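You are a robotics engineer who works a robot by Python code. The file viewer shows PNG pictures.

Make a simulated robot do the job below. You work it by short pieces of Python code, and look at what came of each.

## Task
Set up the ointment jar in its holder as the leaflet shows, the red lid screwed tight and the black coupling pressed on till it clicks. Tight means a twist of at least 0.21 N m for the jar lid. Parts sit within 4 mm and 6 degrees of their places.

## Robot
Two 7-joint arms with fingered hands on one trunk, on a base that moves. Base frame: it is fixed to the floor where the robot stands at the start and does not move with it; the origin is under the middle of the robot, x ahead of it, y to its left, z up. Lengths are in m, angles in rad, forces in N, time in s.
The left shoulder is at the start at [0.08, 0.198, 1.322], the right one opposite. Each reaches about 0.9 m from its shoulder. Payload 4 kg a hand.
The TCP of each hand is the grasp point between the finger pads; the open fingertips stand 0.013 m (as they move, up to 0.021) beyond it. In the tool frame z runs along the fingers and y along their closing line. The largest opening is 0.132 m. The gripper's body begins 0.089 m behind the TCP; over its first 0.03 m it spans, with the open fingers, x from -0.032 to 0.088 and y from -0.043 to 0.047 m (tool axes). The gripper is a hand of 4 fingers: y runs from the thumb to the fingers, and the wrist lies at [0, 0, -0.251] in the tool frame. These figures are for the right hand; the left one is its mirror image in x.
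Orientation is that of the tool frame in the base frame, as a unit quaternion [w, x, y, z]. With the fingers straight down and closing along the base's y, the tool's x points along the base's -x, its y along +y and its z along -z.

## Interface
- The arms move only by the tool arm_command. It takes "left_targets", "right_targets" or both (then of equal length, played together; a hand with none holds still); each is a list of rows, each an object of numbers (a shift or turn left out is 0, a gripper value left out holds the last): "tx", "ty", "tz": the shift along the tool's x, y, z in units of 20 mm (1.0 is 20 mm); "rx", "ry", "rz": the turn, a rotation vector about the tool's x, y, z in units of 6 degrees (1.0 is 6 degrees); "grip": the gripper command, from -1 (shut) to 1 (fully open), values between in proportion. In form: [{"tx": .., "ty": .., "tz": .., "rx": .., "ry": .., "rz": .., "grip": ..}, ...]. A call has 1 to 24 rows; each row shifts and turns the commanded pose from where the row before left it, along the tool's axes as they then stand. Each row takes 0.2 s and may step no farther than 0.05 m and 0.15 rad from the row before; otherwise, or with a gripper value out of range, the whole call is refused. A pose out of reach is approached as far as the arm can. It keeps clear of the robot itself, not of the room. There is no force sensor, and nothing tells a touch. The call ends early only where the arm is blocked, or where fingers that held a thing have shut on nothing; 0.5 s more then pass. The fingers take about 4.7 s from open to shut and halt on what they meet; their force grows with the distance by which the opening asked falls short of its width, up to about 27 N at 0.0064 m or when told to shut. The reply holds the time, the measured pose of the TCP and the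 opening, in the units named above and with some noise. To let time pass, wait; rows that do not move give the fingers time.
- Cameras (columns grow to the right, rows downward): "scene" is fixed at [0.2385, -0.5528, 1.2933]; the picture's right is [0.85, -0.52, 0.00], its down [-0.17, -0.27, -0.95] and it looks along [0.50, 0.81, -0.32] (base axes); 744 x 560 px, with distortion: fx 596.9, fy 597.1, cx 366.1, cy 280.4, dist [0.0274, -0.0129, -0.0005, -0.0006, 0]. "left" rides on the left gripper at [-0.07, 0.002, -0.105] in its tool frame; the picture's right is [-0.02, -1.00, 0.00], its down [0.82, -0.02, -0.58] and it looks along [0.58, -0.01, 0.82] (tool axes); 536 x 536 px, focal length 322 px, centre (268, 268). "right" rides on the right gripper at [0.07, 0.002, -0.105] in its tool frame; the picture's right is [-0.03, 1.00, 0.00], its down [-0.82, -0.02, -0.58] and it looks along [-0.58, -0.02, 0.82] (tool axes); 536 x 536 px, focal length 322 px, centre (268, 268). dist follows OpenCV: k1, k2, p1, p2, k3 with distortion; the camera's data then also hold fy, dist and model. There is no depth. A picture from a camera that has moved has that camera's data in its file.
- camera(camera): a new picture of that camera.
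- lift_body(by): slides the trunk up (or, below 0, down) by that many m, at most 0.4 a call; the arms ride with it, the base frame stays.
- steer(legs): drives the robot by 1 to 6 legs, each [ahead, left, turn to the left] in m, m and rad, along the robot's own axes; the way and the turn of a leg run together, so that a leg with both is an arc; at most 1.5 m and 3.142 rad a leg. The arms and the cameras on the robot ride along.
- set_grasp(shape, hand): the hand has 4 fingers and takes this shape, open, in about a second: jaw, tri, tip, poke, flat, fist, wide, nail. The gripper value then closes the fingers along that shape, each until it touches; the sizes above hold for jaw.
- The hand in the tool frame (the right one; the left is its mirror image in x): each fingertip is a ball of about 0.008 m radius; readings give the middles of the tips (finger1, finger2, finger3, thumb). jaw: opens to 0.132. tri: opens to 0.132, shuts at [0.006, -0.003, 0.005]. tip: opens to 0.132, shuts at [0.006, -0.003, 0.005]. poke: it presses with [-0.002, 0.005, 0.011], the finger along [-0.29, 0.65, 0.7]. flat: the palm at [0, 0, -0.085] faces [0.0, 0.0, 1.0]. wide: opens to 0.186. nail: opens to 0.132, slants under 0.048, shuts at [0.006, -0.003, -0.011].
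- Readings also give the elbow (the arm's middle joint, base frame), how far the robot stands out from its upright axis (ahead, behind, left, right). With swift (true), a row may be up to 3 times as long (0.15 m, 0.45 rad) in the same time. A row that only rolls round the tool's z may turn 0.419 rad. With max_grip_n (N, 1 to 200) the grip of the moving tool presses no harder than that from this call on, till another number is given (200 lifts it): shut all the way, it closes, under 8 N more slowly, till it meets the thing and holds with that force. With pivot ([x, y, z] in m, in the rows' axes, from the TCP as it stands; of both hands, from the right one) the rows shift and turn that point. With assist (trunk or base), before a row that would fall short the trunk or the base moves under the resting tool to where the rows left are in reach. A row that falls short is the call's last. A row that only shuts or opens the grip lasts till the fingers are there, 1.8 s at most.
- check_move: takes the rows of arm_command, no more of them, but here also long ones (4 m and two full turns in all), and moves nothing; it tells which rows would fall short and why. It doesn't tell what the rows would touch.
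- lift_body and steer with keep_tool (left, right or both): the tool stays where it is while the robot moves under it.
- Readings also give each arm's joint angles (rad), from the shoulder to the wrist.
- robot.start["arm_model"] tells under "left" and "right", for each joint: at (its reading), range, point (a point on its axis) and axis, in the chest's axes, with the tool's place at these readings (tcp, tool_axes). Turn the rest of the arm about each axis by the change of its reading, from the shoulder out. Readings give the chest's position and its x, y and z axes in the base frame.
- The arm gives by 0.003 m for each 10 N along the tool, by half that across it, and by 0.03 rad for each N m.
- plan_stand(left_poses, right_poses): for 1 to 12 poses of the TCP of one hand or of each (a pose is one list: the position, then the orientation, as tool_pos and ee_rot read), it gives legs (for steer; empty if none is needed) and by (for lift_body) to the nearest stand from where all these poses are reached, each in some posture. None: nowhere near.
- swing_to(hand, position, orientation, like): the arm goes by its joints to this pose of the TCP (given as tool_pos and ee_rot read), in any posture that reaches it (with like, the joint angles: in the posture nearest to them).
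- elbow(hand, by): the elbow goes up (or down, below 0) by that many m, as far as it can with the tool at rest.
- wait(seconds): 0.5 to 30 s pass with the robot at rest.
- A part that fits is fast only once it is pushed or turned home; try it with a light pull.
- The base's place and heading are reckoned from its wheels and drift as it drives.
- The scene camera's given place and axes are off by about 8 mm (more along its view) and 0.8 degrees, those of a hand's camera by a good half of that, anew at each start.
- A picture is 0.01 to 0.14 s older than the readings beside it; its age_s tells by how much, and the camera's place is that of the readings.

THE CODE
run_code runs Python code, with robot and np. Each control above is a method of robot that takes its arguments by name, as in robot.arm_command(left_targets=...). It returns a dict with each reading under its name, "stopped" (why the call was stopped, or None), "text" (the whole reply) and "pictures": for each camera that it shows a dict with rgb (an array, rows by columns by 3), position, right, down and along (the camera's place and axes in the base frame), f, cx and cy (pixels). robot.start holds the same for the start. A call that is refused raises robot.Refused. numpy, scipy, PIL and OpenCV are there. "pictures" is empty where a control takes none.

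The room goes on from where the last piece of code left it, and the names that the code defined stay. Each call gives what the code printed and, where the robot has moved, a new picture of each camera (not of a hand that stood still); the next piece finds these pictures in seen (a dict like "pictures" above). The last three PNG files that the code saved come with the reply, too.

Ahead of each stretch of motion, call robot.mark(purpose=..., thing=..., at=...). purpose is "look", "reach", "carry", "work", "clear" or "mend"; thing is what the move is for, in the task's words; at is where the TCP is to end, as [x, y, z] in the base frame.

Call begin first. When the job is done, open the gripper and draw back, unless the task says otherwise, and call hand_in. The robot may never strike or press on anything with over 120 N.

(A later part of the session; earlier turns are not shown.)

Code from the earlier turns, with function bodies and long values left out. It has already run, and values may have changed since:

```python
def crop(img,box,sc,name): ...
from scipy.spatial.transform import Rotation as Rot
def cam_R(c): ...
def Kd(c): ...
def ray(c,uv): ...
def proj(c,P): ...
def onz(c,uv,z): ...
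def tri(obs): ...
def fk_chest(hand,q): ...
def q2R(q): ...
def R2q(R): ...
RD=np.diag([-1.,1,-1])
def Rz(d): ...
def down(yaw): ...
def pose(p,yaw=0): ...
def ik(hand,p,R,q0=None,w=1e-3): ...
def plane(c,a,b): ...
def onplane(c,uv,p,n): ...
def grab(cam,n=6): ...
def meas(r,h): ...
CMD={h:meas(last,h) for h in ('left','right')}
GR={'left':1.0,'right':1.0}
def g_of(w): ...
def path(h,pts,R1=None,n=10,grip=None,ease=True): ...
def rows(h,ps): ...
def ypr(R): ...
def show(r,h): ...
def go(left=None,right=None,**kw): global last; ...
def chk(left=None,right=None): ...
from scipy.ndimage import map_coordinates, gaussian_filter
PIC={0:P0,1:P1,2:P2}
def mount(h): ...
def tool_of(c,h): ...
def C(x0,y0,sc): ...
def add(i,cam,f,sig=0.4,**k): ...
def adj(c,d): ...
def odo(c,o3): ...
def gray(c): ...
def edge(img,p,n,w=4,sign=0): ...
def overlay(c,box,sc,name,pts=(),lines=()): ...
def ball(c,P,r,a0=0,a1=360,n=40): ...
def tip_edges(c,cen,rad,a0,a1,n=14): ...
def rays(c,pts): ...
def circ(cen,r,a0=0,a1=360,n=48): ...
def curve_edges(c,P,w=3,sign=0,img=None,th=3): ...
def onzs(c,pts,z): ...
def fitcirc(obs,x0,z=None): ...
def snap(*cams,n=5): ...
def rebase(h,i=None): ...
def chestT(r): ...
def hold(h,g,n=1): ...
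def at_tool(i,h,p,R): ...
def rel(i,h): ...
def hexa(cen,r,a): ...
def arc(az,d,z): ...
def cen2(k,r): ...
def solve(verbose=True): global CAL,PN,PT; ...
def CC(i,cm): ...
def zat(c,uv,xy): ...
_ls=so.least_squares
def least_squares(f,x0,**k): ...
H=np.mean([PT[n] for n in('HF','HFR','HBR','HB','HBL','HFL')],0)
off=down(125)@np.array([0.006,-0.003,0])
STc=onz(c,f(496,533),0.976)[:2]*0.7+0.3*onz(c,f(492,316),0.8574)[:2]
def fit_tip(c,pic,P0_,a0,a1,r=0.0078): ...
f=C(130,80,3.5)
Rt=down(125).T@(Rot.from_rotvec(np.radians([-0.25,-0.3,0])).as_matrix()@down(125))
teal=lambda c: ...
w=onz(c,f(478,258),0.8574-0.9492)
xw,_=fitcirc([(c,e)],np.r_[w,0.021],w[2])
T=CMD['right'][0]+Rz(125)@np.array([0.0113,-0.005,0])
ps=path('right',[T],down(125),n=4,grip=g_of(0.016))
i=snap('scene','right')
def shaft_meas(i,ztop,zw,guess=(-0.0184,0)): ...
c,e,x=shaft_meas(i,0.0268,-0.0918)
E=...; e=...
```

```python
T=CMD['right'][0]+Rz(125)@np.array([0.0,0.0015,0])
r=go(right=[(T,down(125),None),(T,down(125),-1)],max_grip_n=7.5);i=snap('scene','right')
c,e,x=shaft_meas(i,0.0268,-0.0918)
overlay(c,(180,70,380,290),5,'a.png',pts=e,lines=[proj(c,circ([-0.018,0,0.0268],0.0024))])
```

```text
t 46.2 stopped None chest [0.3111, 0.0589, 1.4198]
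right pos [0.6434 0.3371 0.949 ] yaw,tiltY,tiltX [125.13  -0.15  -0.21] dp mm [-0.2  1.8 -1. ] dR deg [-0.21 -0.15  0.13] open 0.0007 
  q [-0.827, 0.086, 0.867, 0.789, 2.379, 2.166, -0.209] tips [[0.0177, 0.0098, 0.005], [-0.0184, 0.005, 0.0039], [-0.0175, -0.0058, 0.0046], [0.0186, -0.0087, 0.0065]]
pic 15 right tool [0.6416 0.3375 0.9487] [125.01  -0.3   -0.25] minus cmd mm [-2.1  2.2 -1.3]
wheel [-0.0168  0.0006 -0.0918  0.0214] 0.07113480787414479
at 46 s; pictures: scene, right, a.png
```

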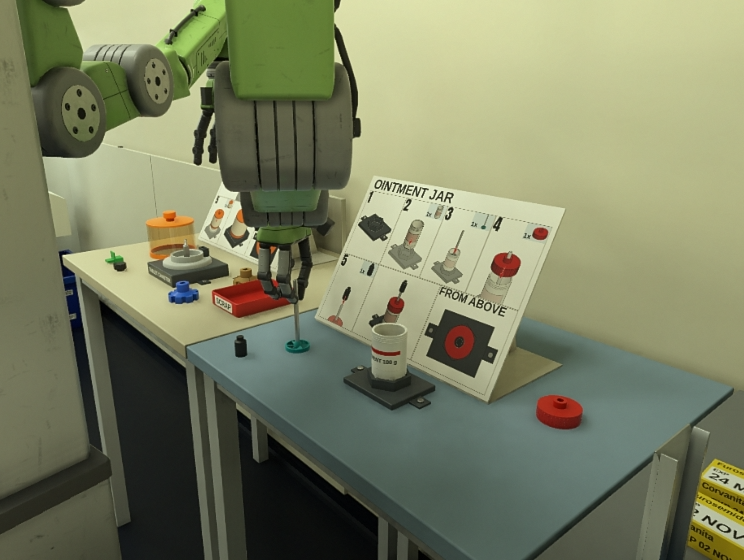

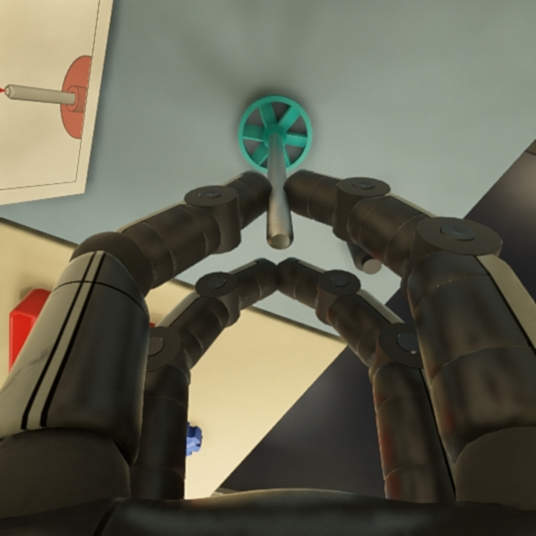

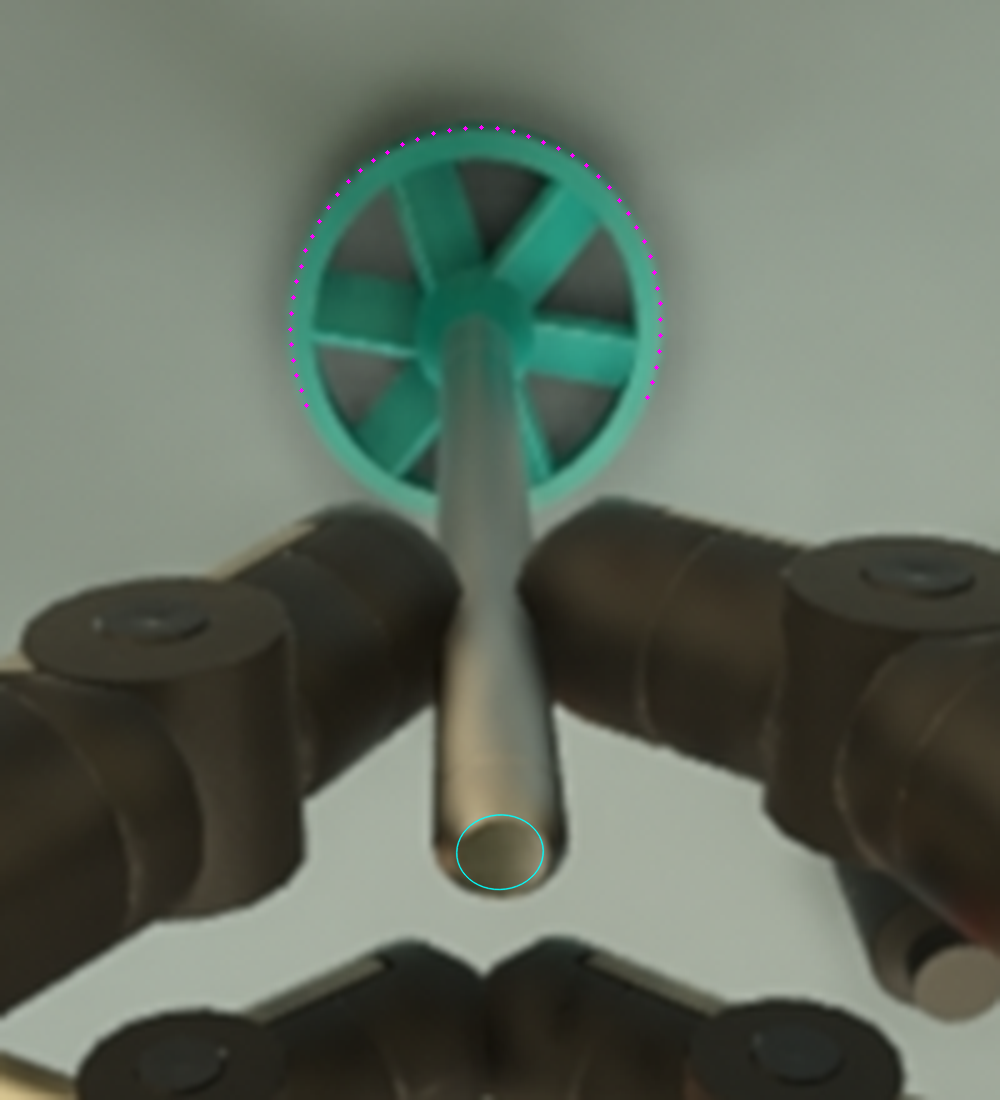

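```python
HC=np.array([0.7094,0.1241])
T=np.r_[HC-(Rz(125)@[-0.017,0.0005,0])[:2],1.051]
p=CMD['right'][0]
ps=path('right',[p+[0,0,0.03],p+[0.008,-0.03,0.085],(0.675,0.225,1.058),(T[0]-0.005,T[1]+0.02,1.058),T],down(125),n=20)
t=chk(right=ps);assert t.startswith('every')
robot.mark(purpose="carry",thing="stirrer",at=[T[0],T[1],0.976])
r=go(right=ps);i=snap('scene','right')
c,e,x=shaft_meas(i,0.0268,-0.0918)
overlay(c,(180,60,380,280),5,'a.png',pts=e,lines=[proj(c,circ([-0.018,0,0.0268],0.0024))])
crop(PIC[i]['scene']['rgb'],(335,220,445,350),8,'b.png')
```

```text
every row is in reach
right fingertips at the last pose, as now bent (base frame): [[0.701, 0.118, 1.046], [0.685, 0.15, 1.047], [0.694, 0.157, 1.047], [0.717, 0.129, 1.045]]
t 50.7 stopped None chest [0.3105, 0.0588, 1.4139]
right pos [0.7001 0.139  1.0489] yaw,tiltY,tiltX [125.13  -0.15   0.05] dp mm [ 0.   0.7 -2.1] dR deg [ 0.05 -0.15  0.13] open 0.0003 
  q [-0.442, -0.648, 1.574, 1.073, 2.03, 2.655, -0.948] tips [[0.0188, 0.0103, 0.0058], [-0.0183, 0.006, 0.0044], [-0.0173, -0.0066, 0.0042], [0.0186, -0.0087, 0.0065]]
pic 16 right tool [0.6974 0.14   1.0491] [125.07  -0.05  -0.06] minus cmd mm [-2.6  1.7 -1.9]
wheel [-0.0178  0.0004  0.0041  0.0212] 0.12422616111854023
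at 51 s; pictures: scene, right, a.png, b.png
```

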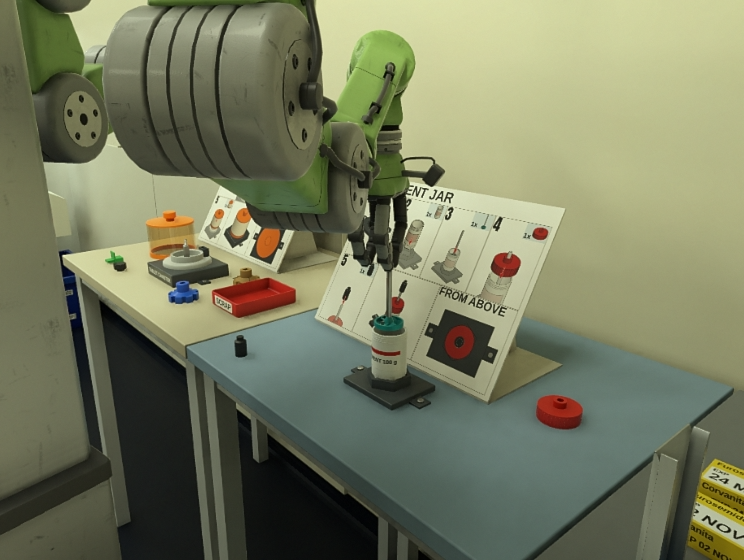

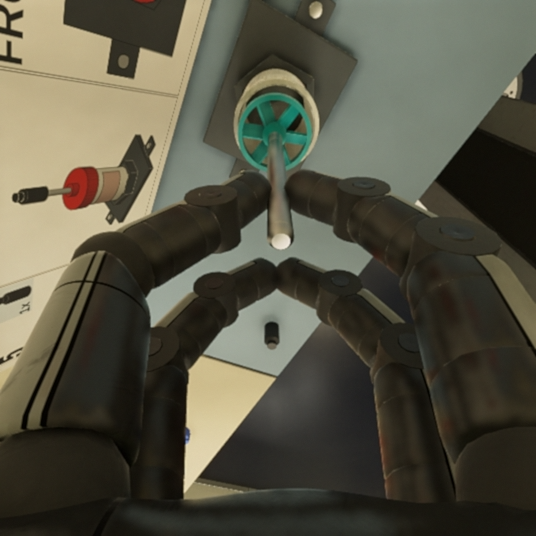

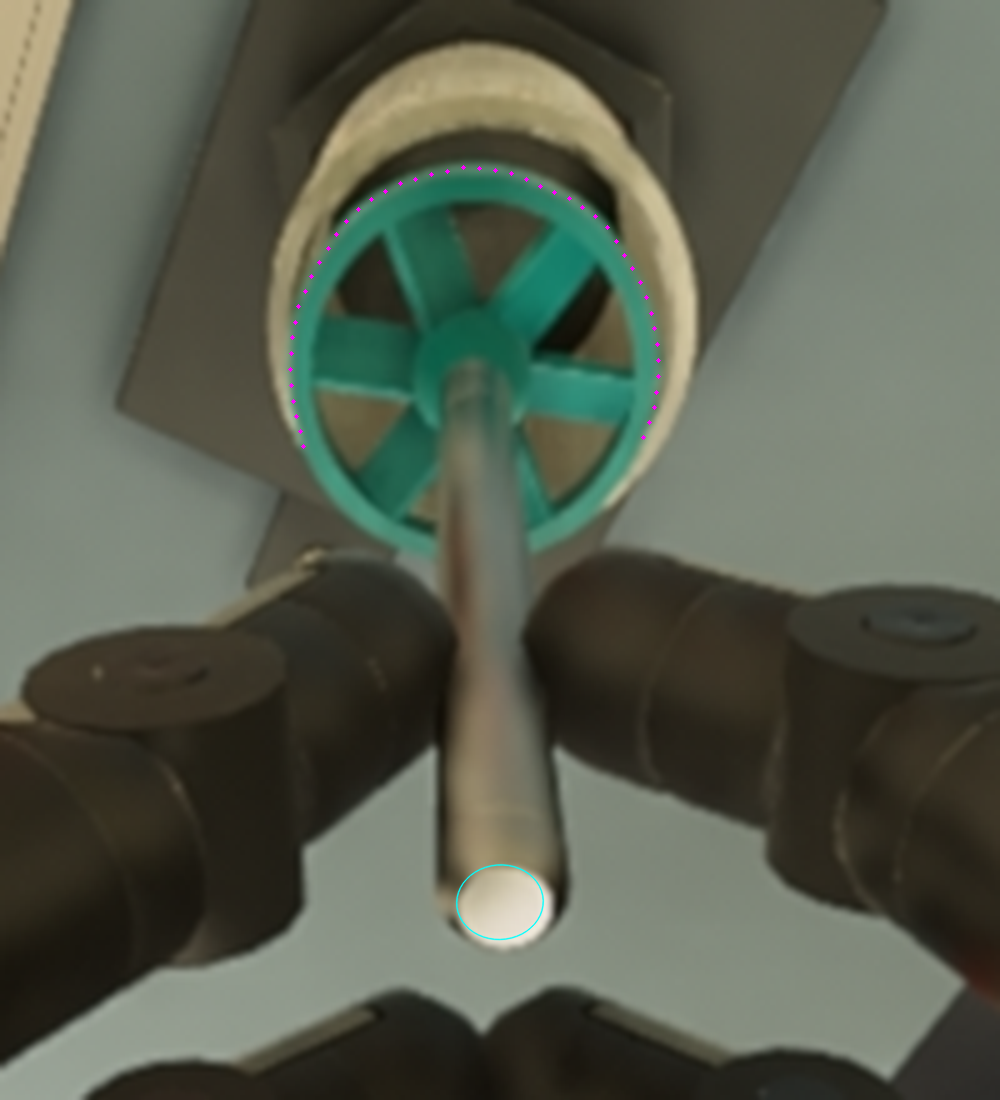

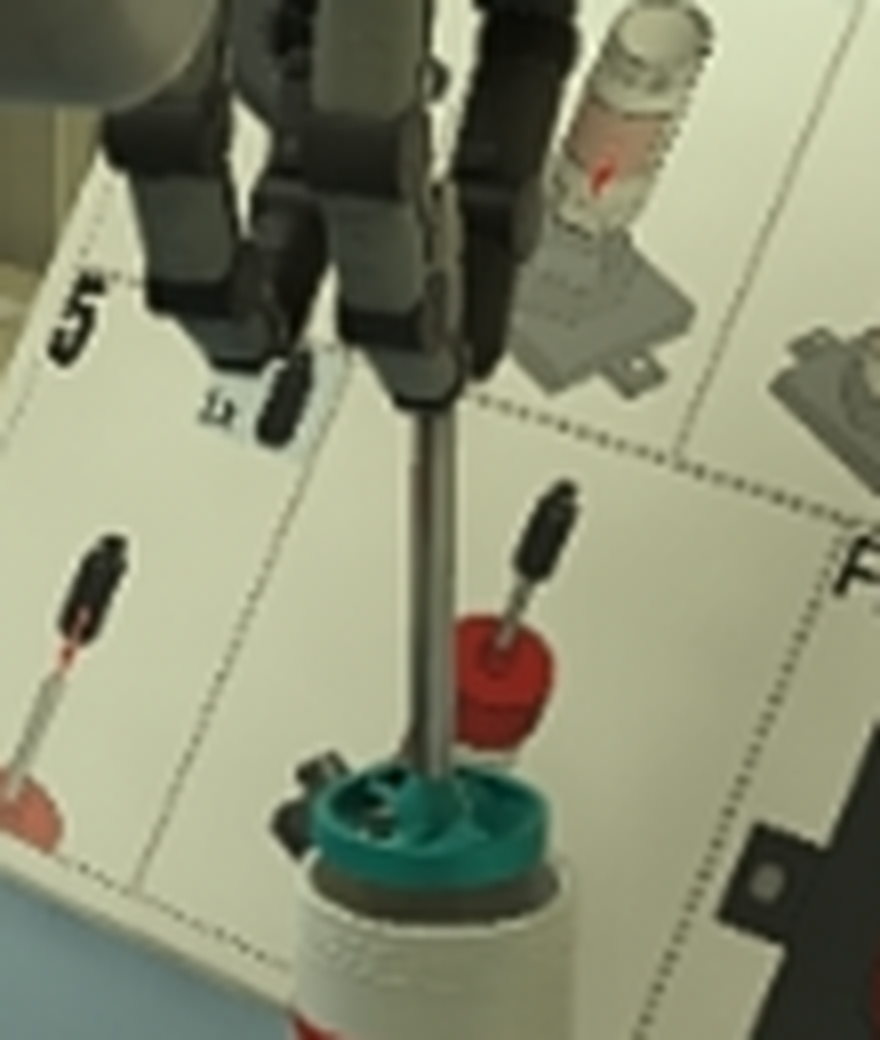

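```python
S12=CC(12,'scene')
e=curve_edges(S12,circ([*HC,0.943],0.0226),2,1)
o=_ls(lambda x:(np.linalg.norm(onzs(S12,e,x[1])[:,:2]-(H[:2]+x[0]*np.array([0.82,-0.57])),axis=1)-x[2])*1e3,[0,0.943,0.0226],loss='cauchy',f_scale=0.3,x_scale=1e-3).x;print('scene rim lateral,z,r',o)
c=rel(16,'right');zr=0.943-1.049
e=np.vstack([curve_edges(c,circ([-0.018,0.0015,zr],0.0263,60,120,12),3,-1),curve_edges(c,circ([-0.018,0.0015,zr],0.0263,240,295,12),3,-1)])
e2=curve_edges(c,circ([-0.018,0.0015,zr],0.0226,135,225,16),3,1)
xr=_ls(lambda x:np.r_[np.linalg.norm(onzs(c,e,zr)[:,:2]-x[:2],axis=1)-x[2],np.linalg.norm(onzs(c,e2,zr)[:,:2]-x[:2],axis=1)-0.0226]*1e3,[-0.018,0.001,0.0263],loss='cauchy',f_scale=0.3,x_scale=1e-3).x
print('rim rel',xr,'wheel',x)
Sc=CC(16,'scene');g=C(335,220,8);lat=np.array([0.82,-0.57,0])
print('wheel lat',(zat(Sc,g(430,820),HC)-H)@lat,'shaft up',(zat(Sc,g(434,450),HC)-H)@lat)
overlay(c,(215,60,340,190),8,'a.png',pts=np.vstack([e,e2]))
```

```text
scene rim lateral,z,r [0.0003 0.9437 0.0217]
rim rel [-0.0187  0.0017  0.0262] wheel [-0.0178  0.0004  0.0041  0.0212]
wheel lat -0.0013400819588197071 shaft up -0.001474620513662424
at 51 s; pictures: a.png
```

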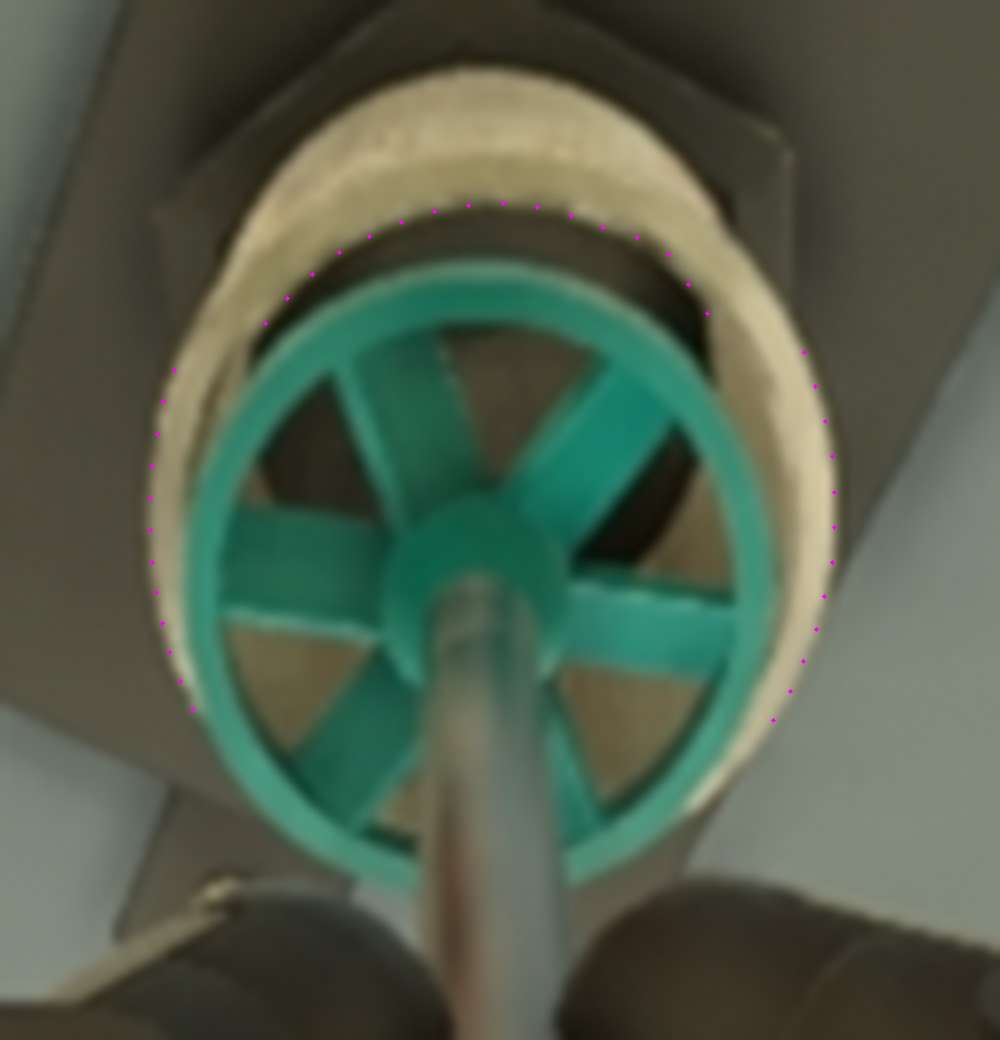

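```python
p=CMD['right'][0]+Rz(125)@np.array([-0.0014,0.0013,0])
ps=[(p-[0,0,d],down(125),None) for d in (0.001,0.003,0.006,0.010,0.015,0.02)]
r=go(right=ps);i=snap('scene','right')
c,e,x=shaft_meas(i,0.0268,-0.0918)
zr=0.943-1.029;e=np.vstack([curve_edges(c,circ([-0.0175,0.0005,zr],0.0263,50,120,12),4,-1),curve_edges(c,circ([-0.0175,0.0005,zr],0.0263,240,310,12),4,-1)])
print(fitcirc([(c,e)],[-0.018,0,zr,0.0263],zr))
overlay(c,(180,60,380,280),5,'a.png',pts=e,lines=[proj(c,circ([-0.018,0,0.0268],0.0024))])
crop(PIC[i]['scene']['rgb'],(335,220,445,350),8,'b.png')
```

```text
t 52.3 stopped None chest [0.3106, 0.0589, 1.4139]
right pos [0.699  0.1364 1.0305] yaw,tiltY,tiltX [124.97  -0.15   0.05] dp mm [-0.8 -0.  -0.5] dR deg [ 0.05 -0.15 -0.03] open 0.0003 
  q [-0.436, -0.641, 1.489, 1.129, 2.075, 2.599, -0.906] tips [[0.0188, 0.0103, 0.0058], [-0.0183, 0.006, 0.0044], [-0.0173, -0.0066, 0.0042], [0.0186, -0.0087, 0.0065]]
pic 17 right tool [0.6981 0.1369 1.0308] [124.95  -0.15  -0.13] minus cmd mm [-1.7  0.5 -0.2]
wheel [-0.0166  0.0002 -0.0921  0.0211] 0.12003474463134073
(array([-0.0164, -0.0011, -0.086 ,  0.0262]), np.float64(0.03321860355856403))
at 52 s; pictures: scene, right, a.png, b.png
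```

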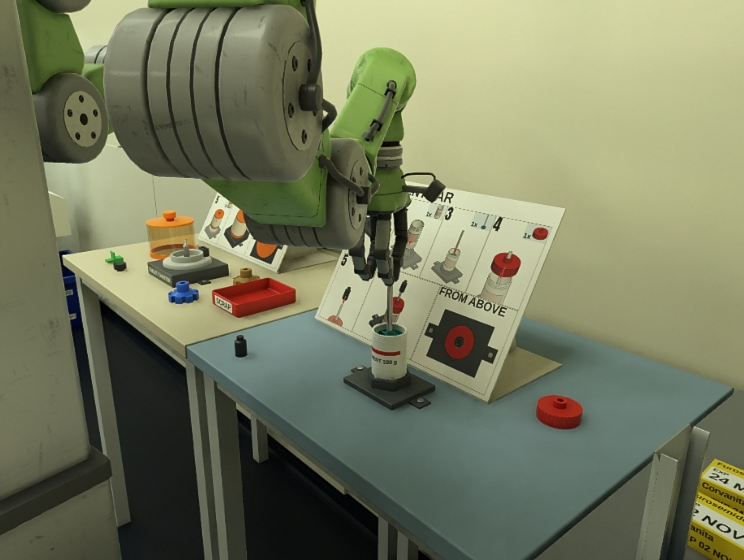

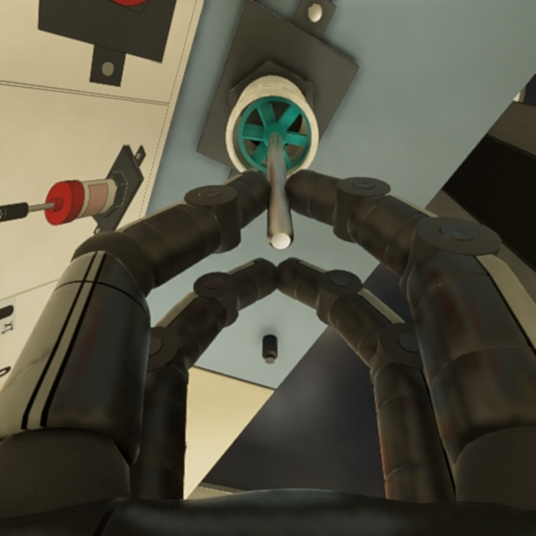

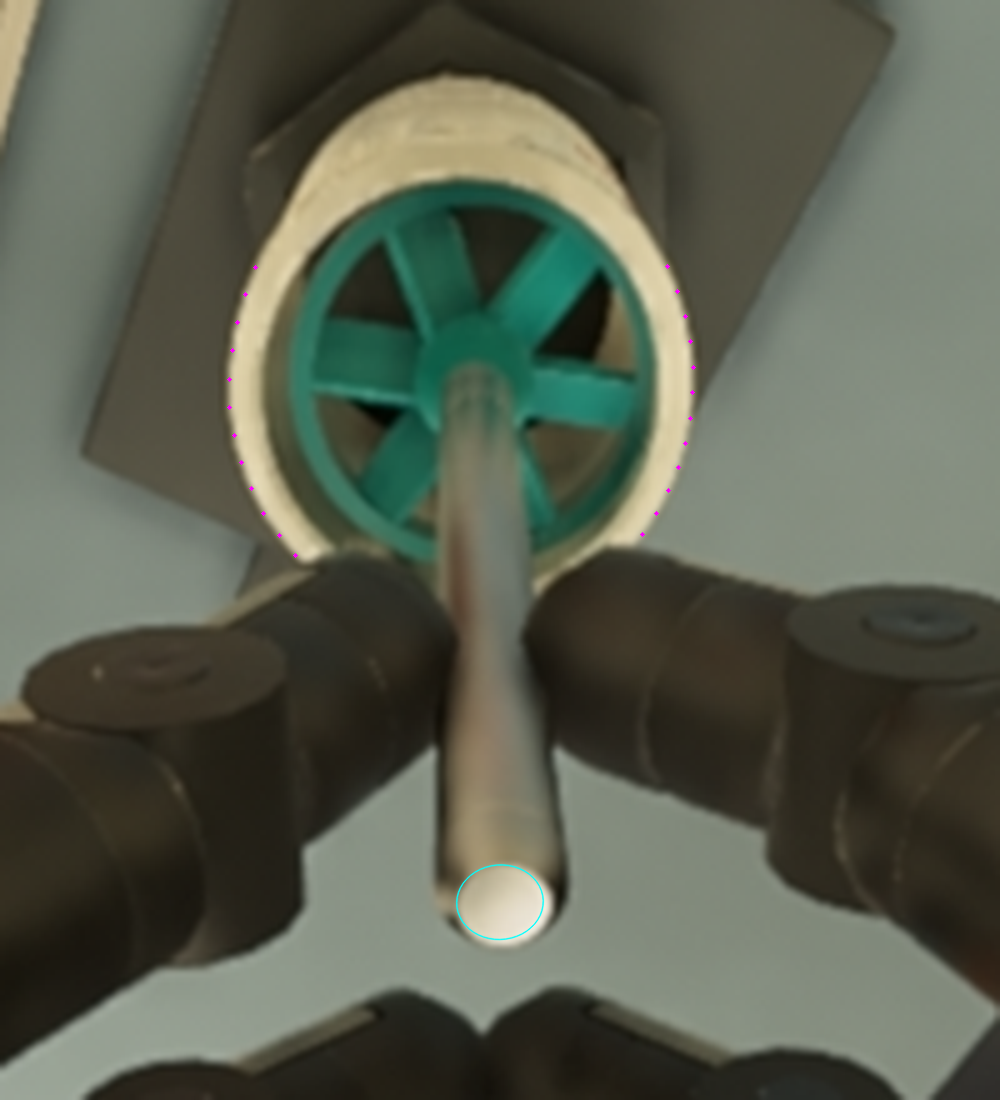

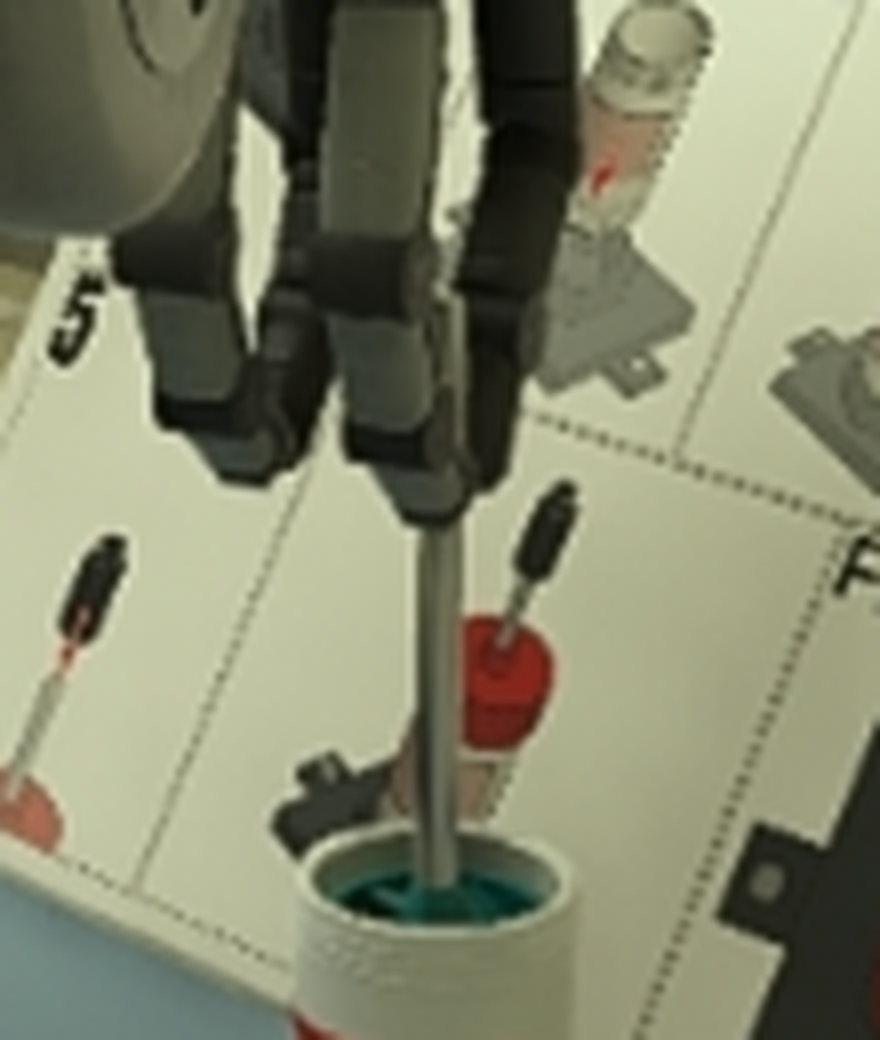

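```python
p=CMD['right'][0]+Rz(125)@np.array([0.0002,-0.0008,0])
ps=path('right',[p-[0,0,0.01],np.r_[p[:2],0.976]],down(125),n=9)
r=go(right=ps);i=snap('scene','right')
c=rel(i,'right')
zr=0.943-0.9755;e=np.vstack([curve_edges(c,circ([-0.0175,0.0,zr],0.0226,110,250,24),6,1)])
print(fitcirc([(c,e)],[-0.018,0,zr,0.0226],zr))
overlay(c,(180,60,380,280),5,'a.png',pts=e,lines=[proj(c,circ([-0.018,0,0.0268],0.0024))])
crop(PIC[i]['scene']['rgb'],(335,250,445,380),8,'b.png')
```

```text
t 54.6 stopped None chest [0.3103, 0.0581, 1.4139]
right pos [0.7    0.1368 0.9794] yaw,tiltY,tiltX [124.97  -0.31   0.1 ] dp mm [-0.3 -0.2  3.4] dR deg [ 0.1  -0.31 -0.03] open 0.0008 
  q [-0.44, -0.565, 1.26, 1.204, 2.206, 2.429, -0.771] tips [[0.0188, 0.0103, 0.0058], [-0.0183, 0.006, 0.0044], [-0.0173, -0.0066, 0.0042], [0.0178, -0.0091, 0.0047]]
pic 18 right tool [0.6973 0.1389 0.9778] [124.98  -0.37  -0.09] minus cmd mm [-3.   1.8  1.8]
(array([-0.0179,  0.0001, -0.0325,  0.0222]), np.float64(0.0251788352300282))
at 55 s; pictures: scene, right, a.png, b.png
```

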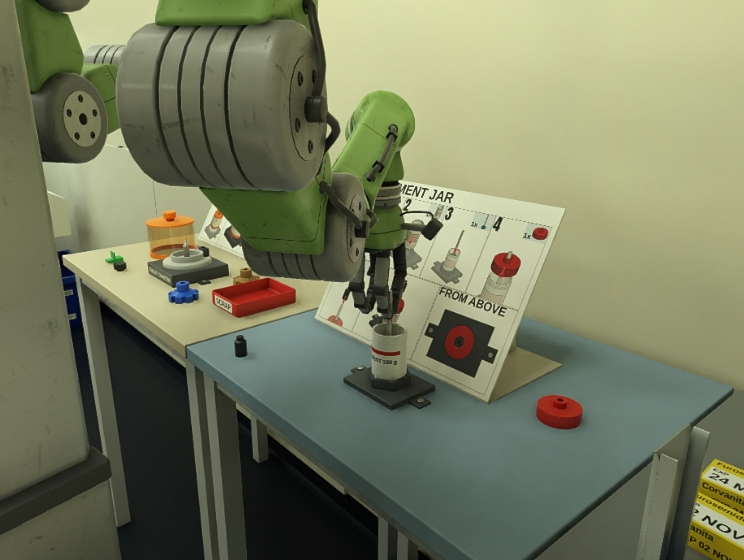

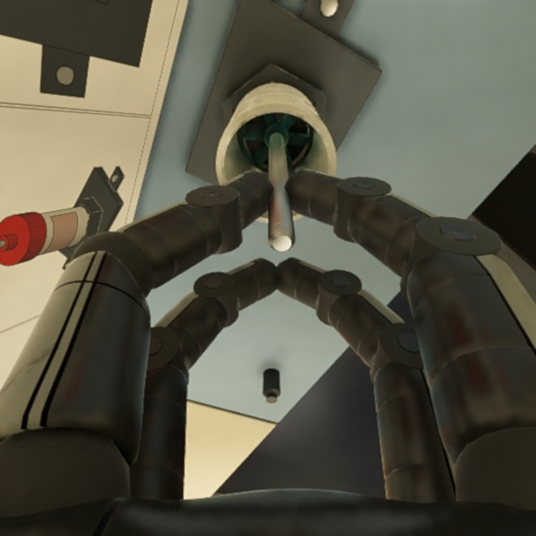

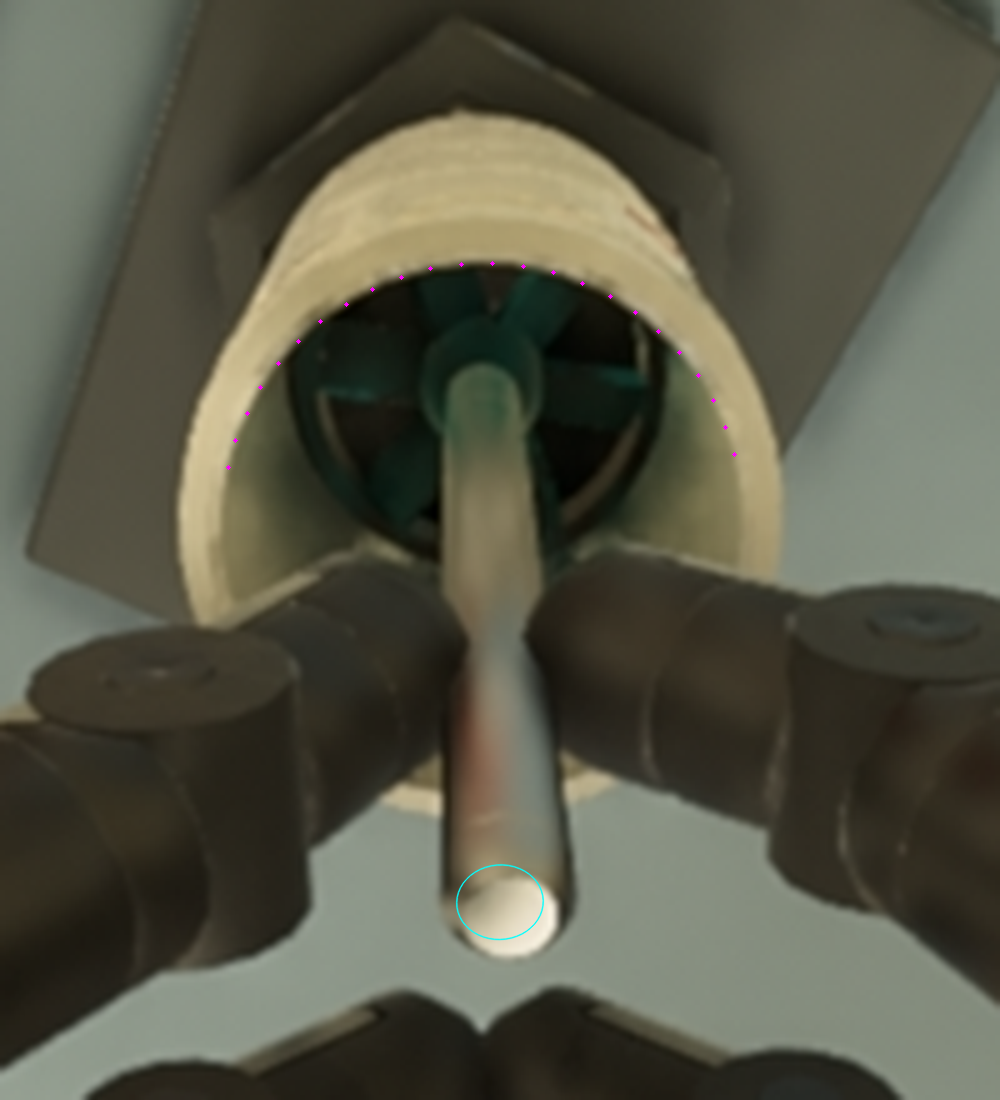

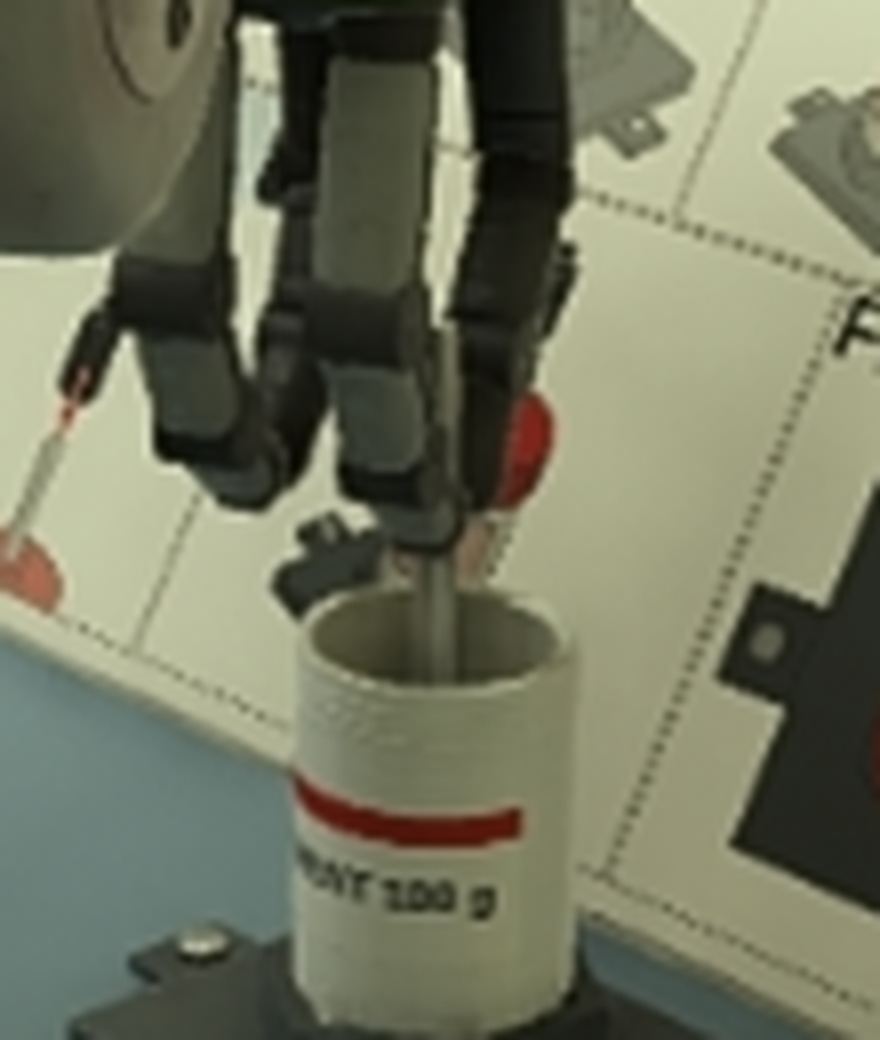

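```python
robot.mark(purpose="clear",thing="stirrer",at=[0.70,0.137,1.035])
r=robot.set_grasp(shape='jaw',hand='right');last=r;GR['right']=1.0;show(r,'right')
i=snap('scene','right')
c=rel(i,'right')
overlay(c,(180,60,380,280),5,'a.png',lines=[proj(c,circ([-0.018,0,0.03],0.0024))])
crop(PIC[i]['scene']['rgb'],(335,250,445,380),8,'b.png')
R2=CC(2,'right');red=lambda c:c['rgb'][...,0].astype(float)-c['rgb'][...,1]
LD=PT['hole'][:2]
e=curve_edges(R2,circ([*LD,0.868],0.0305),5,-1,red(R2))
o=_ls(lambda x:(np.linalg.norm(onzs(R2,e,x[0])[:,:2]-LD,axis=1)-x[1])*1e3,[0.868,0.03],loss='cauchy',f_scale=0.3,x_scale=1e-3).x;print('lid top z,r',o)
S1=CC(1,'scene')
overlay(S1,(520,380,600,440),12,'c.png',lines=[proj(S1,circ([*LD,z],rr)) for z,rr in((0.851,0.0305),(0.869,0.0305),(0.877,0.0098),(0.877,0.0045))])
```

```text
right pos [0.6992 0.1368 0.9761] yaw,tiltY,tiltX [125.08  -0.15   0.05] dp mm [-1.1 -0.2  0.1] dR deg [ 0.05 -0.15  0.08] open 0.1225 
  q [-0.438, -0.567, 1.253, 1.208, 2.211, 2.424, -0.77] tips [[0.0178, 0.0705, 0.0062], [-0.0173, 0.0707, 0.0061], [-0.0174, -0.0694, 0.0078], [0.0168, -0.072, 0.0056]]
pic 19 right tool [0.6975 0.138  0.9758] [124.95  -0.08  -0.16] minus cmd mm [-2.8  1.  -0.2]
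lid top z,r [0.8696 0.0295]
at 56 s; pictures: scene, right, a.png, b.png, c.png
```

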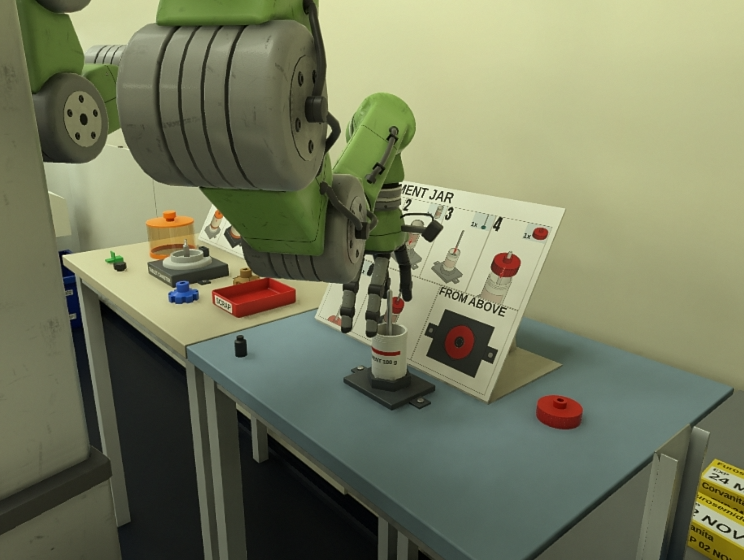

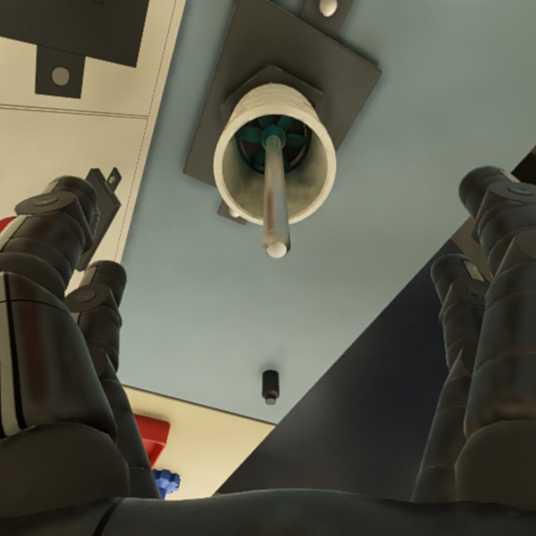

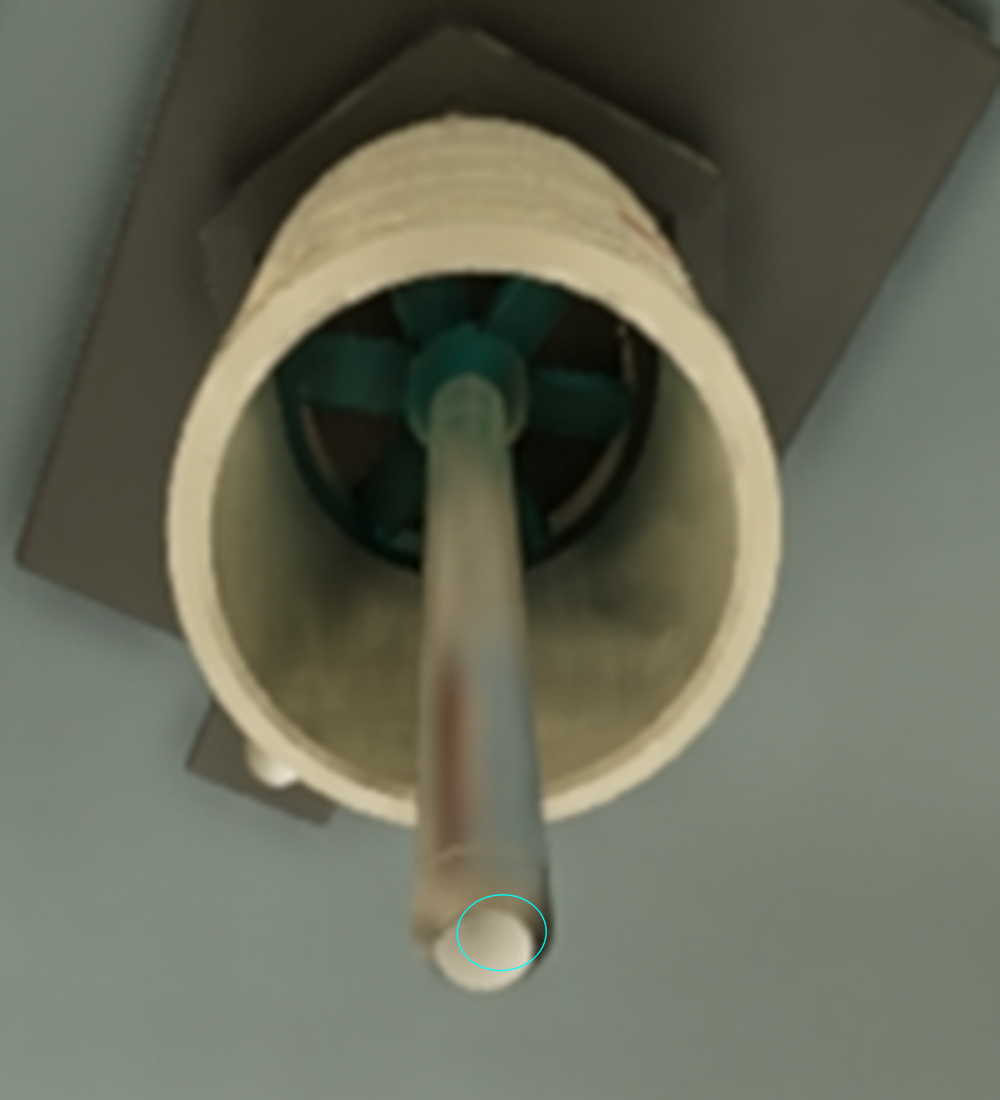

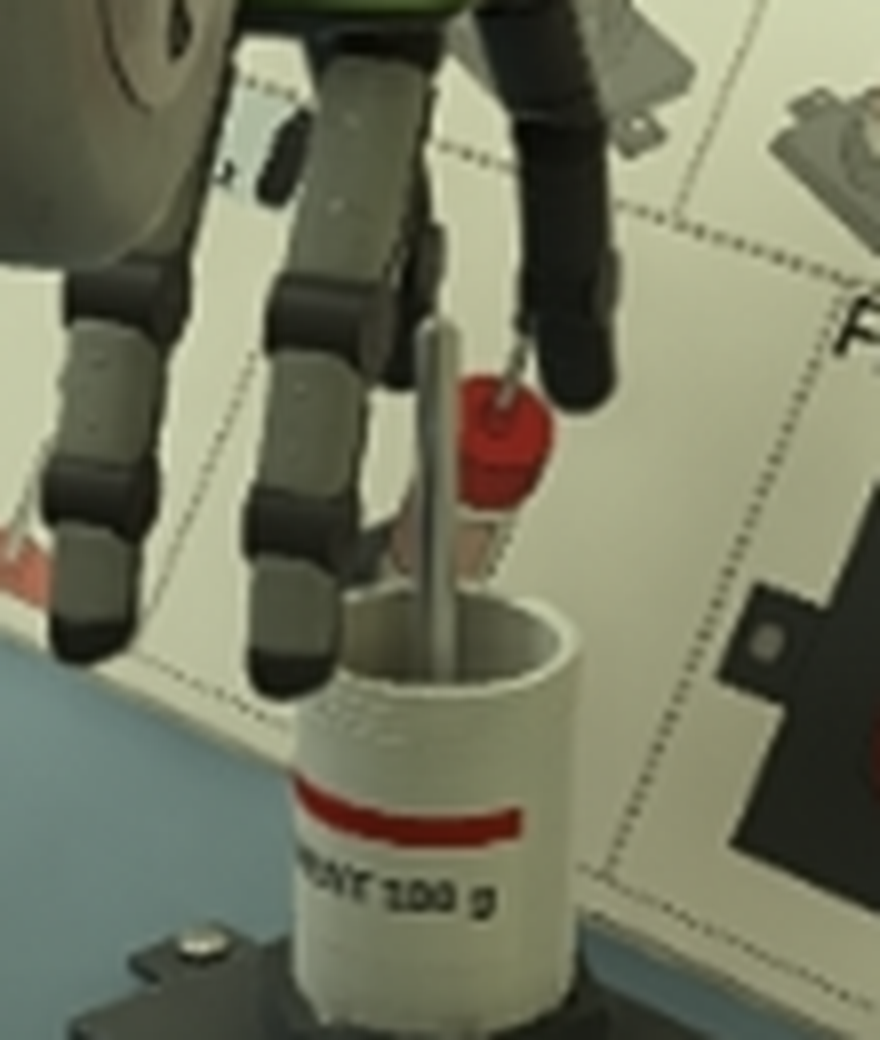

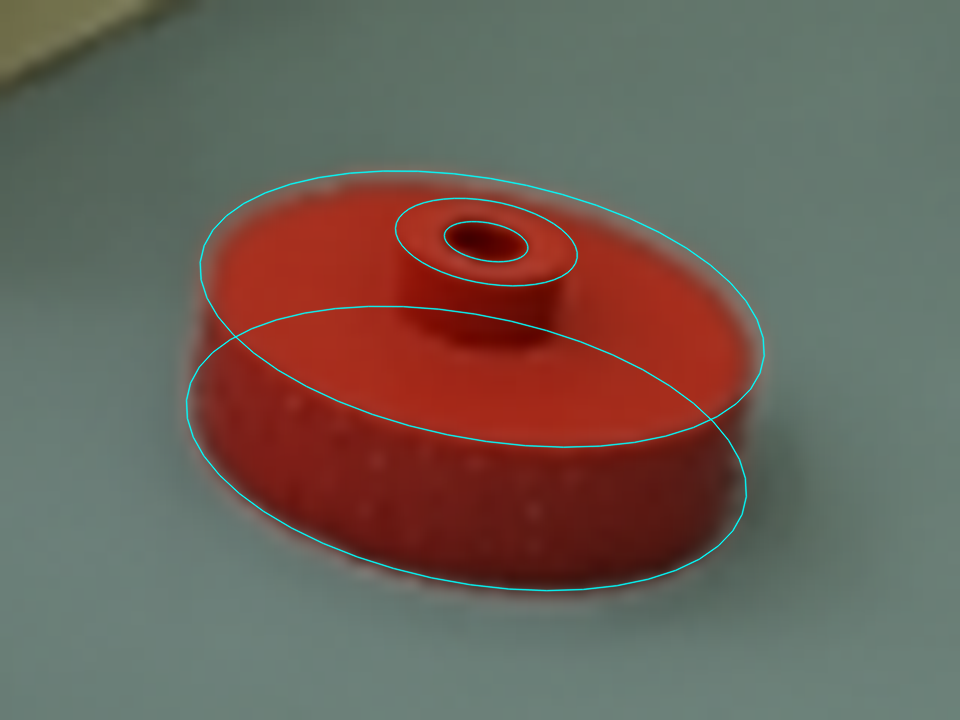

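```python
c=rel(19,'right');zr=0.943-0.976
e=curve_edges(c,circ([-0.0175,-0.0005,zr],0.0224,20,340,40),3,1);print('rim',fitcirc([(c,e)],[-0.018,0,zr,0.0226],zr),'tip',onz(c,C(180,60,5)(484,948),1.006-0.976))
print('tip scene',zat(CC(19,'scene'),C(335,250,8)(439,320),H[:2]))
p=CMD['right'][0]
robot.mark(purpose="reach",thing="red lid",at=[*LD,0.866])
ps=path('right',[p+[0,0,0.04],arc(39,0.35,1.038),arc(28,0.355,1.035),arc(16,0.365,1.015),arc(7,0.39,0.97),(*LD,0.925),(*LD,0.905)],down(130),n=22,grip=g_of(0.085))
t=chk(right=ps);assert t.startswith('every')
r=go(right=ps);i=snap('scene','right')
c=at_tool(i,'right',*CMD['right'])
e=curve_edges(c,circ([*LD,0.8685],0.0295,40,220),8,-1,red(c));x,_=fitcirc([(c,e)],[*LD,0.8685,0.0295],0.8685);print(x,_,LD)
overlay(c,(160,60,400,300),4.5,'a.png',pts=e,lines=[proj(c,circ([*x[:2],0.877],0.0045))])
crop(PIC[i]['scene']['rgb'],(335,270,445,400),8,'b.png')
```

```text
rim (array([-0.0168, -0.0005, -0.033 ,  0.0226]), np.float64(0.027002069416257393)) tip [-0.0171 -0.0009  0.03  ]
tip scene [0.7084 0.1242 1.0056]
every row is in reach
right fingertips at the last pose, as now bent (base frame): [[0.812, -0.131, 0.898], [0.789, -0.104, 0.898], [0.901, -0.009, 0.899], [0.925, -0.036, 0.9]]
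t 60.5 stopped None chest [0.312, 0.0586, 1.4142]
right pos [ 0.8575 -0.0702  0.9036] yaw,tiltY,tiltX [130.1   -0.1    0.21] dp mm [-0.2  0.7 -1.4] dR deg [ 0.21 -0.1   0.1 ] open 0.0842 
  q [0.255, -0.269, 1.063, 0.881, 2.452, 2.059, -1.314] tips [[0.0181, 0.05, 0.0058], [-0.0176, 0.0506, 0.0048], [-0.0173, -0.0503, 0.0046], [0.0183, -0.0514, 0.0046]]
pic 20 right tool [ 0.8561 -0.0704  0.9035] [130.    -0.09   0.1 ] minus cmd mm [-1.6  0.5 -1.5]
[ 0.858  -0.072   0.8685  0.0298] 0.026977509809239172 [ 0.8577 -0.0709]
at 60 s; pictures: scene, right, a.png, b.png
```

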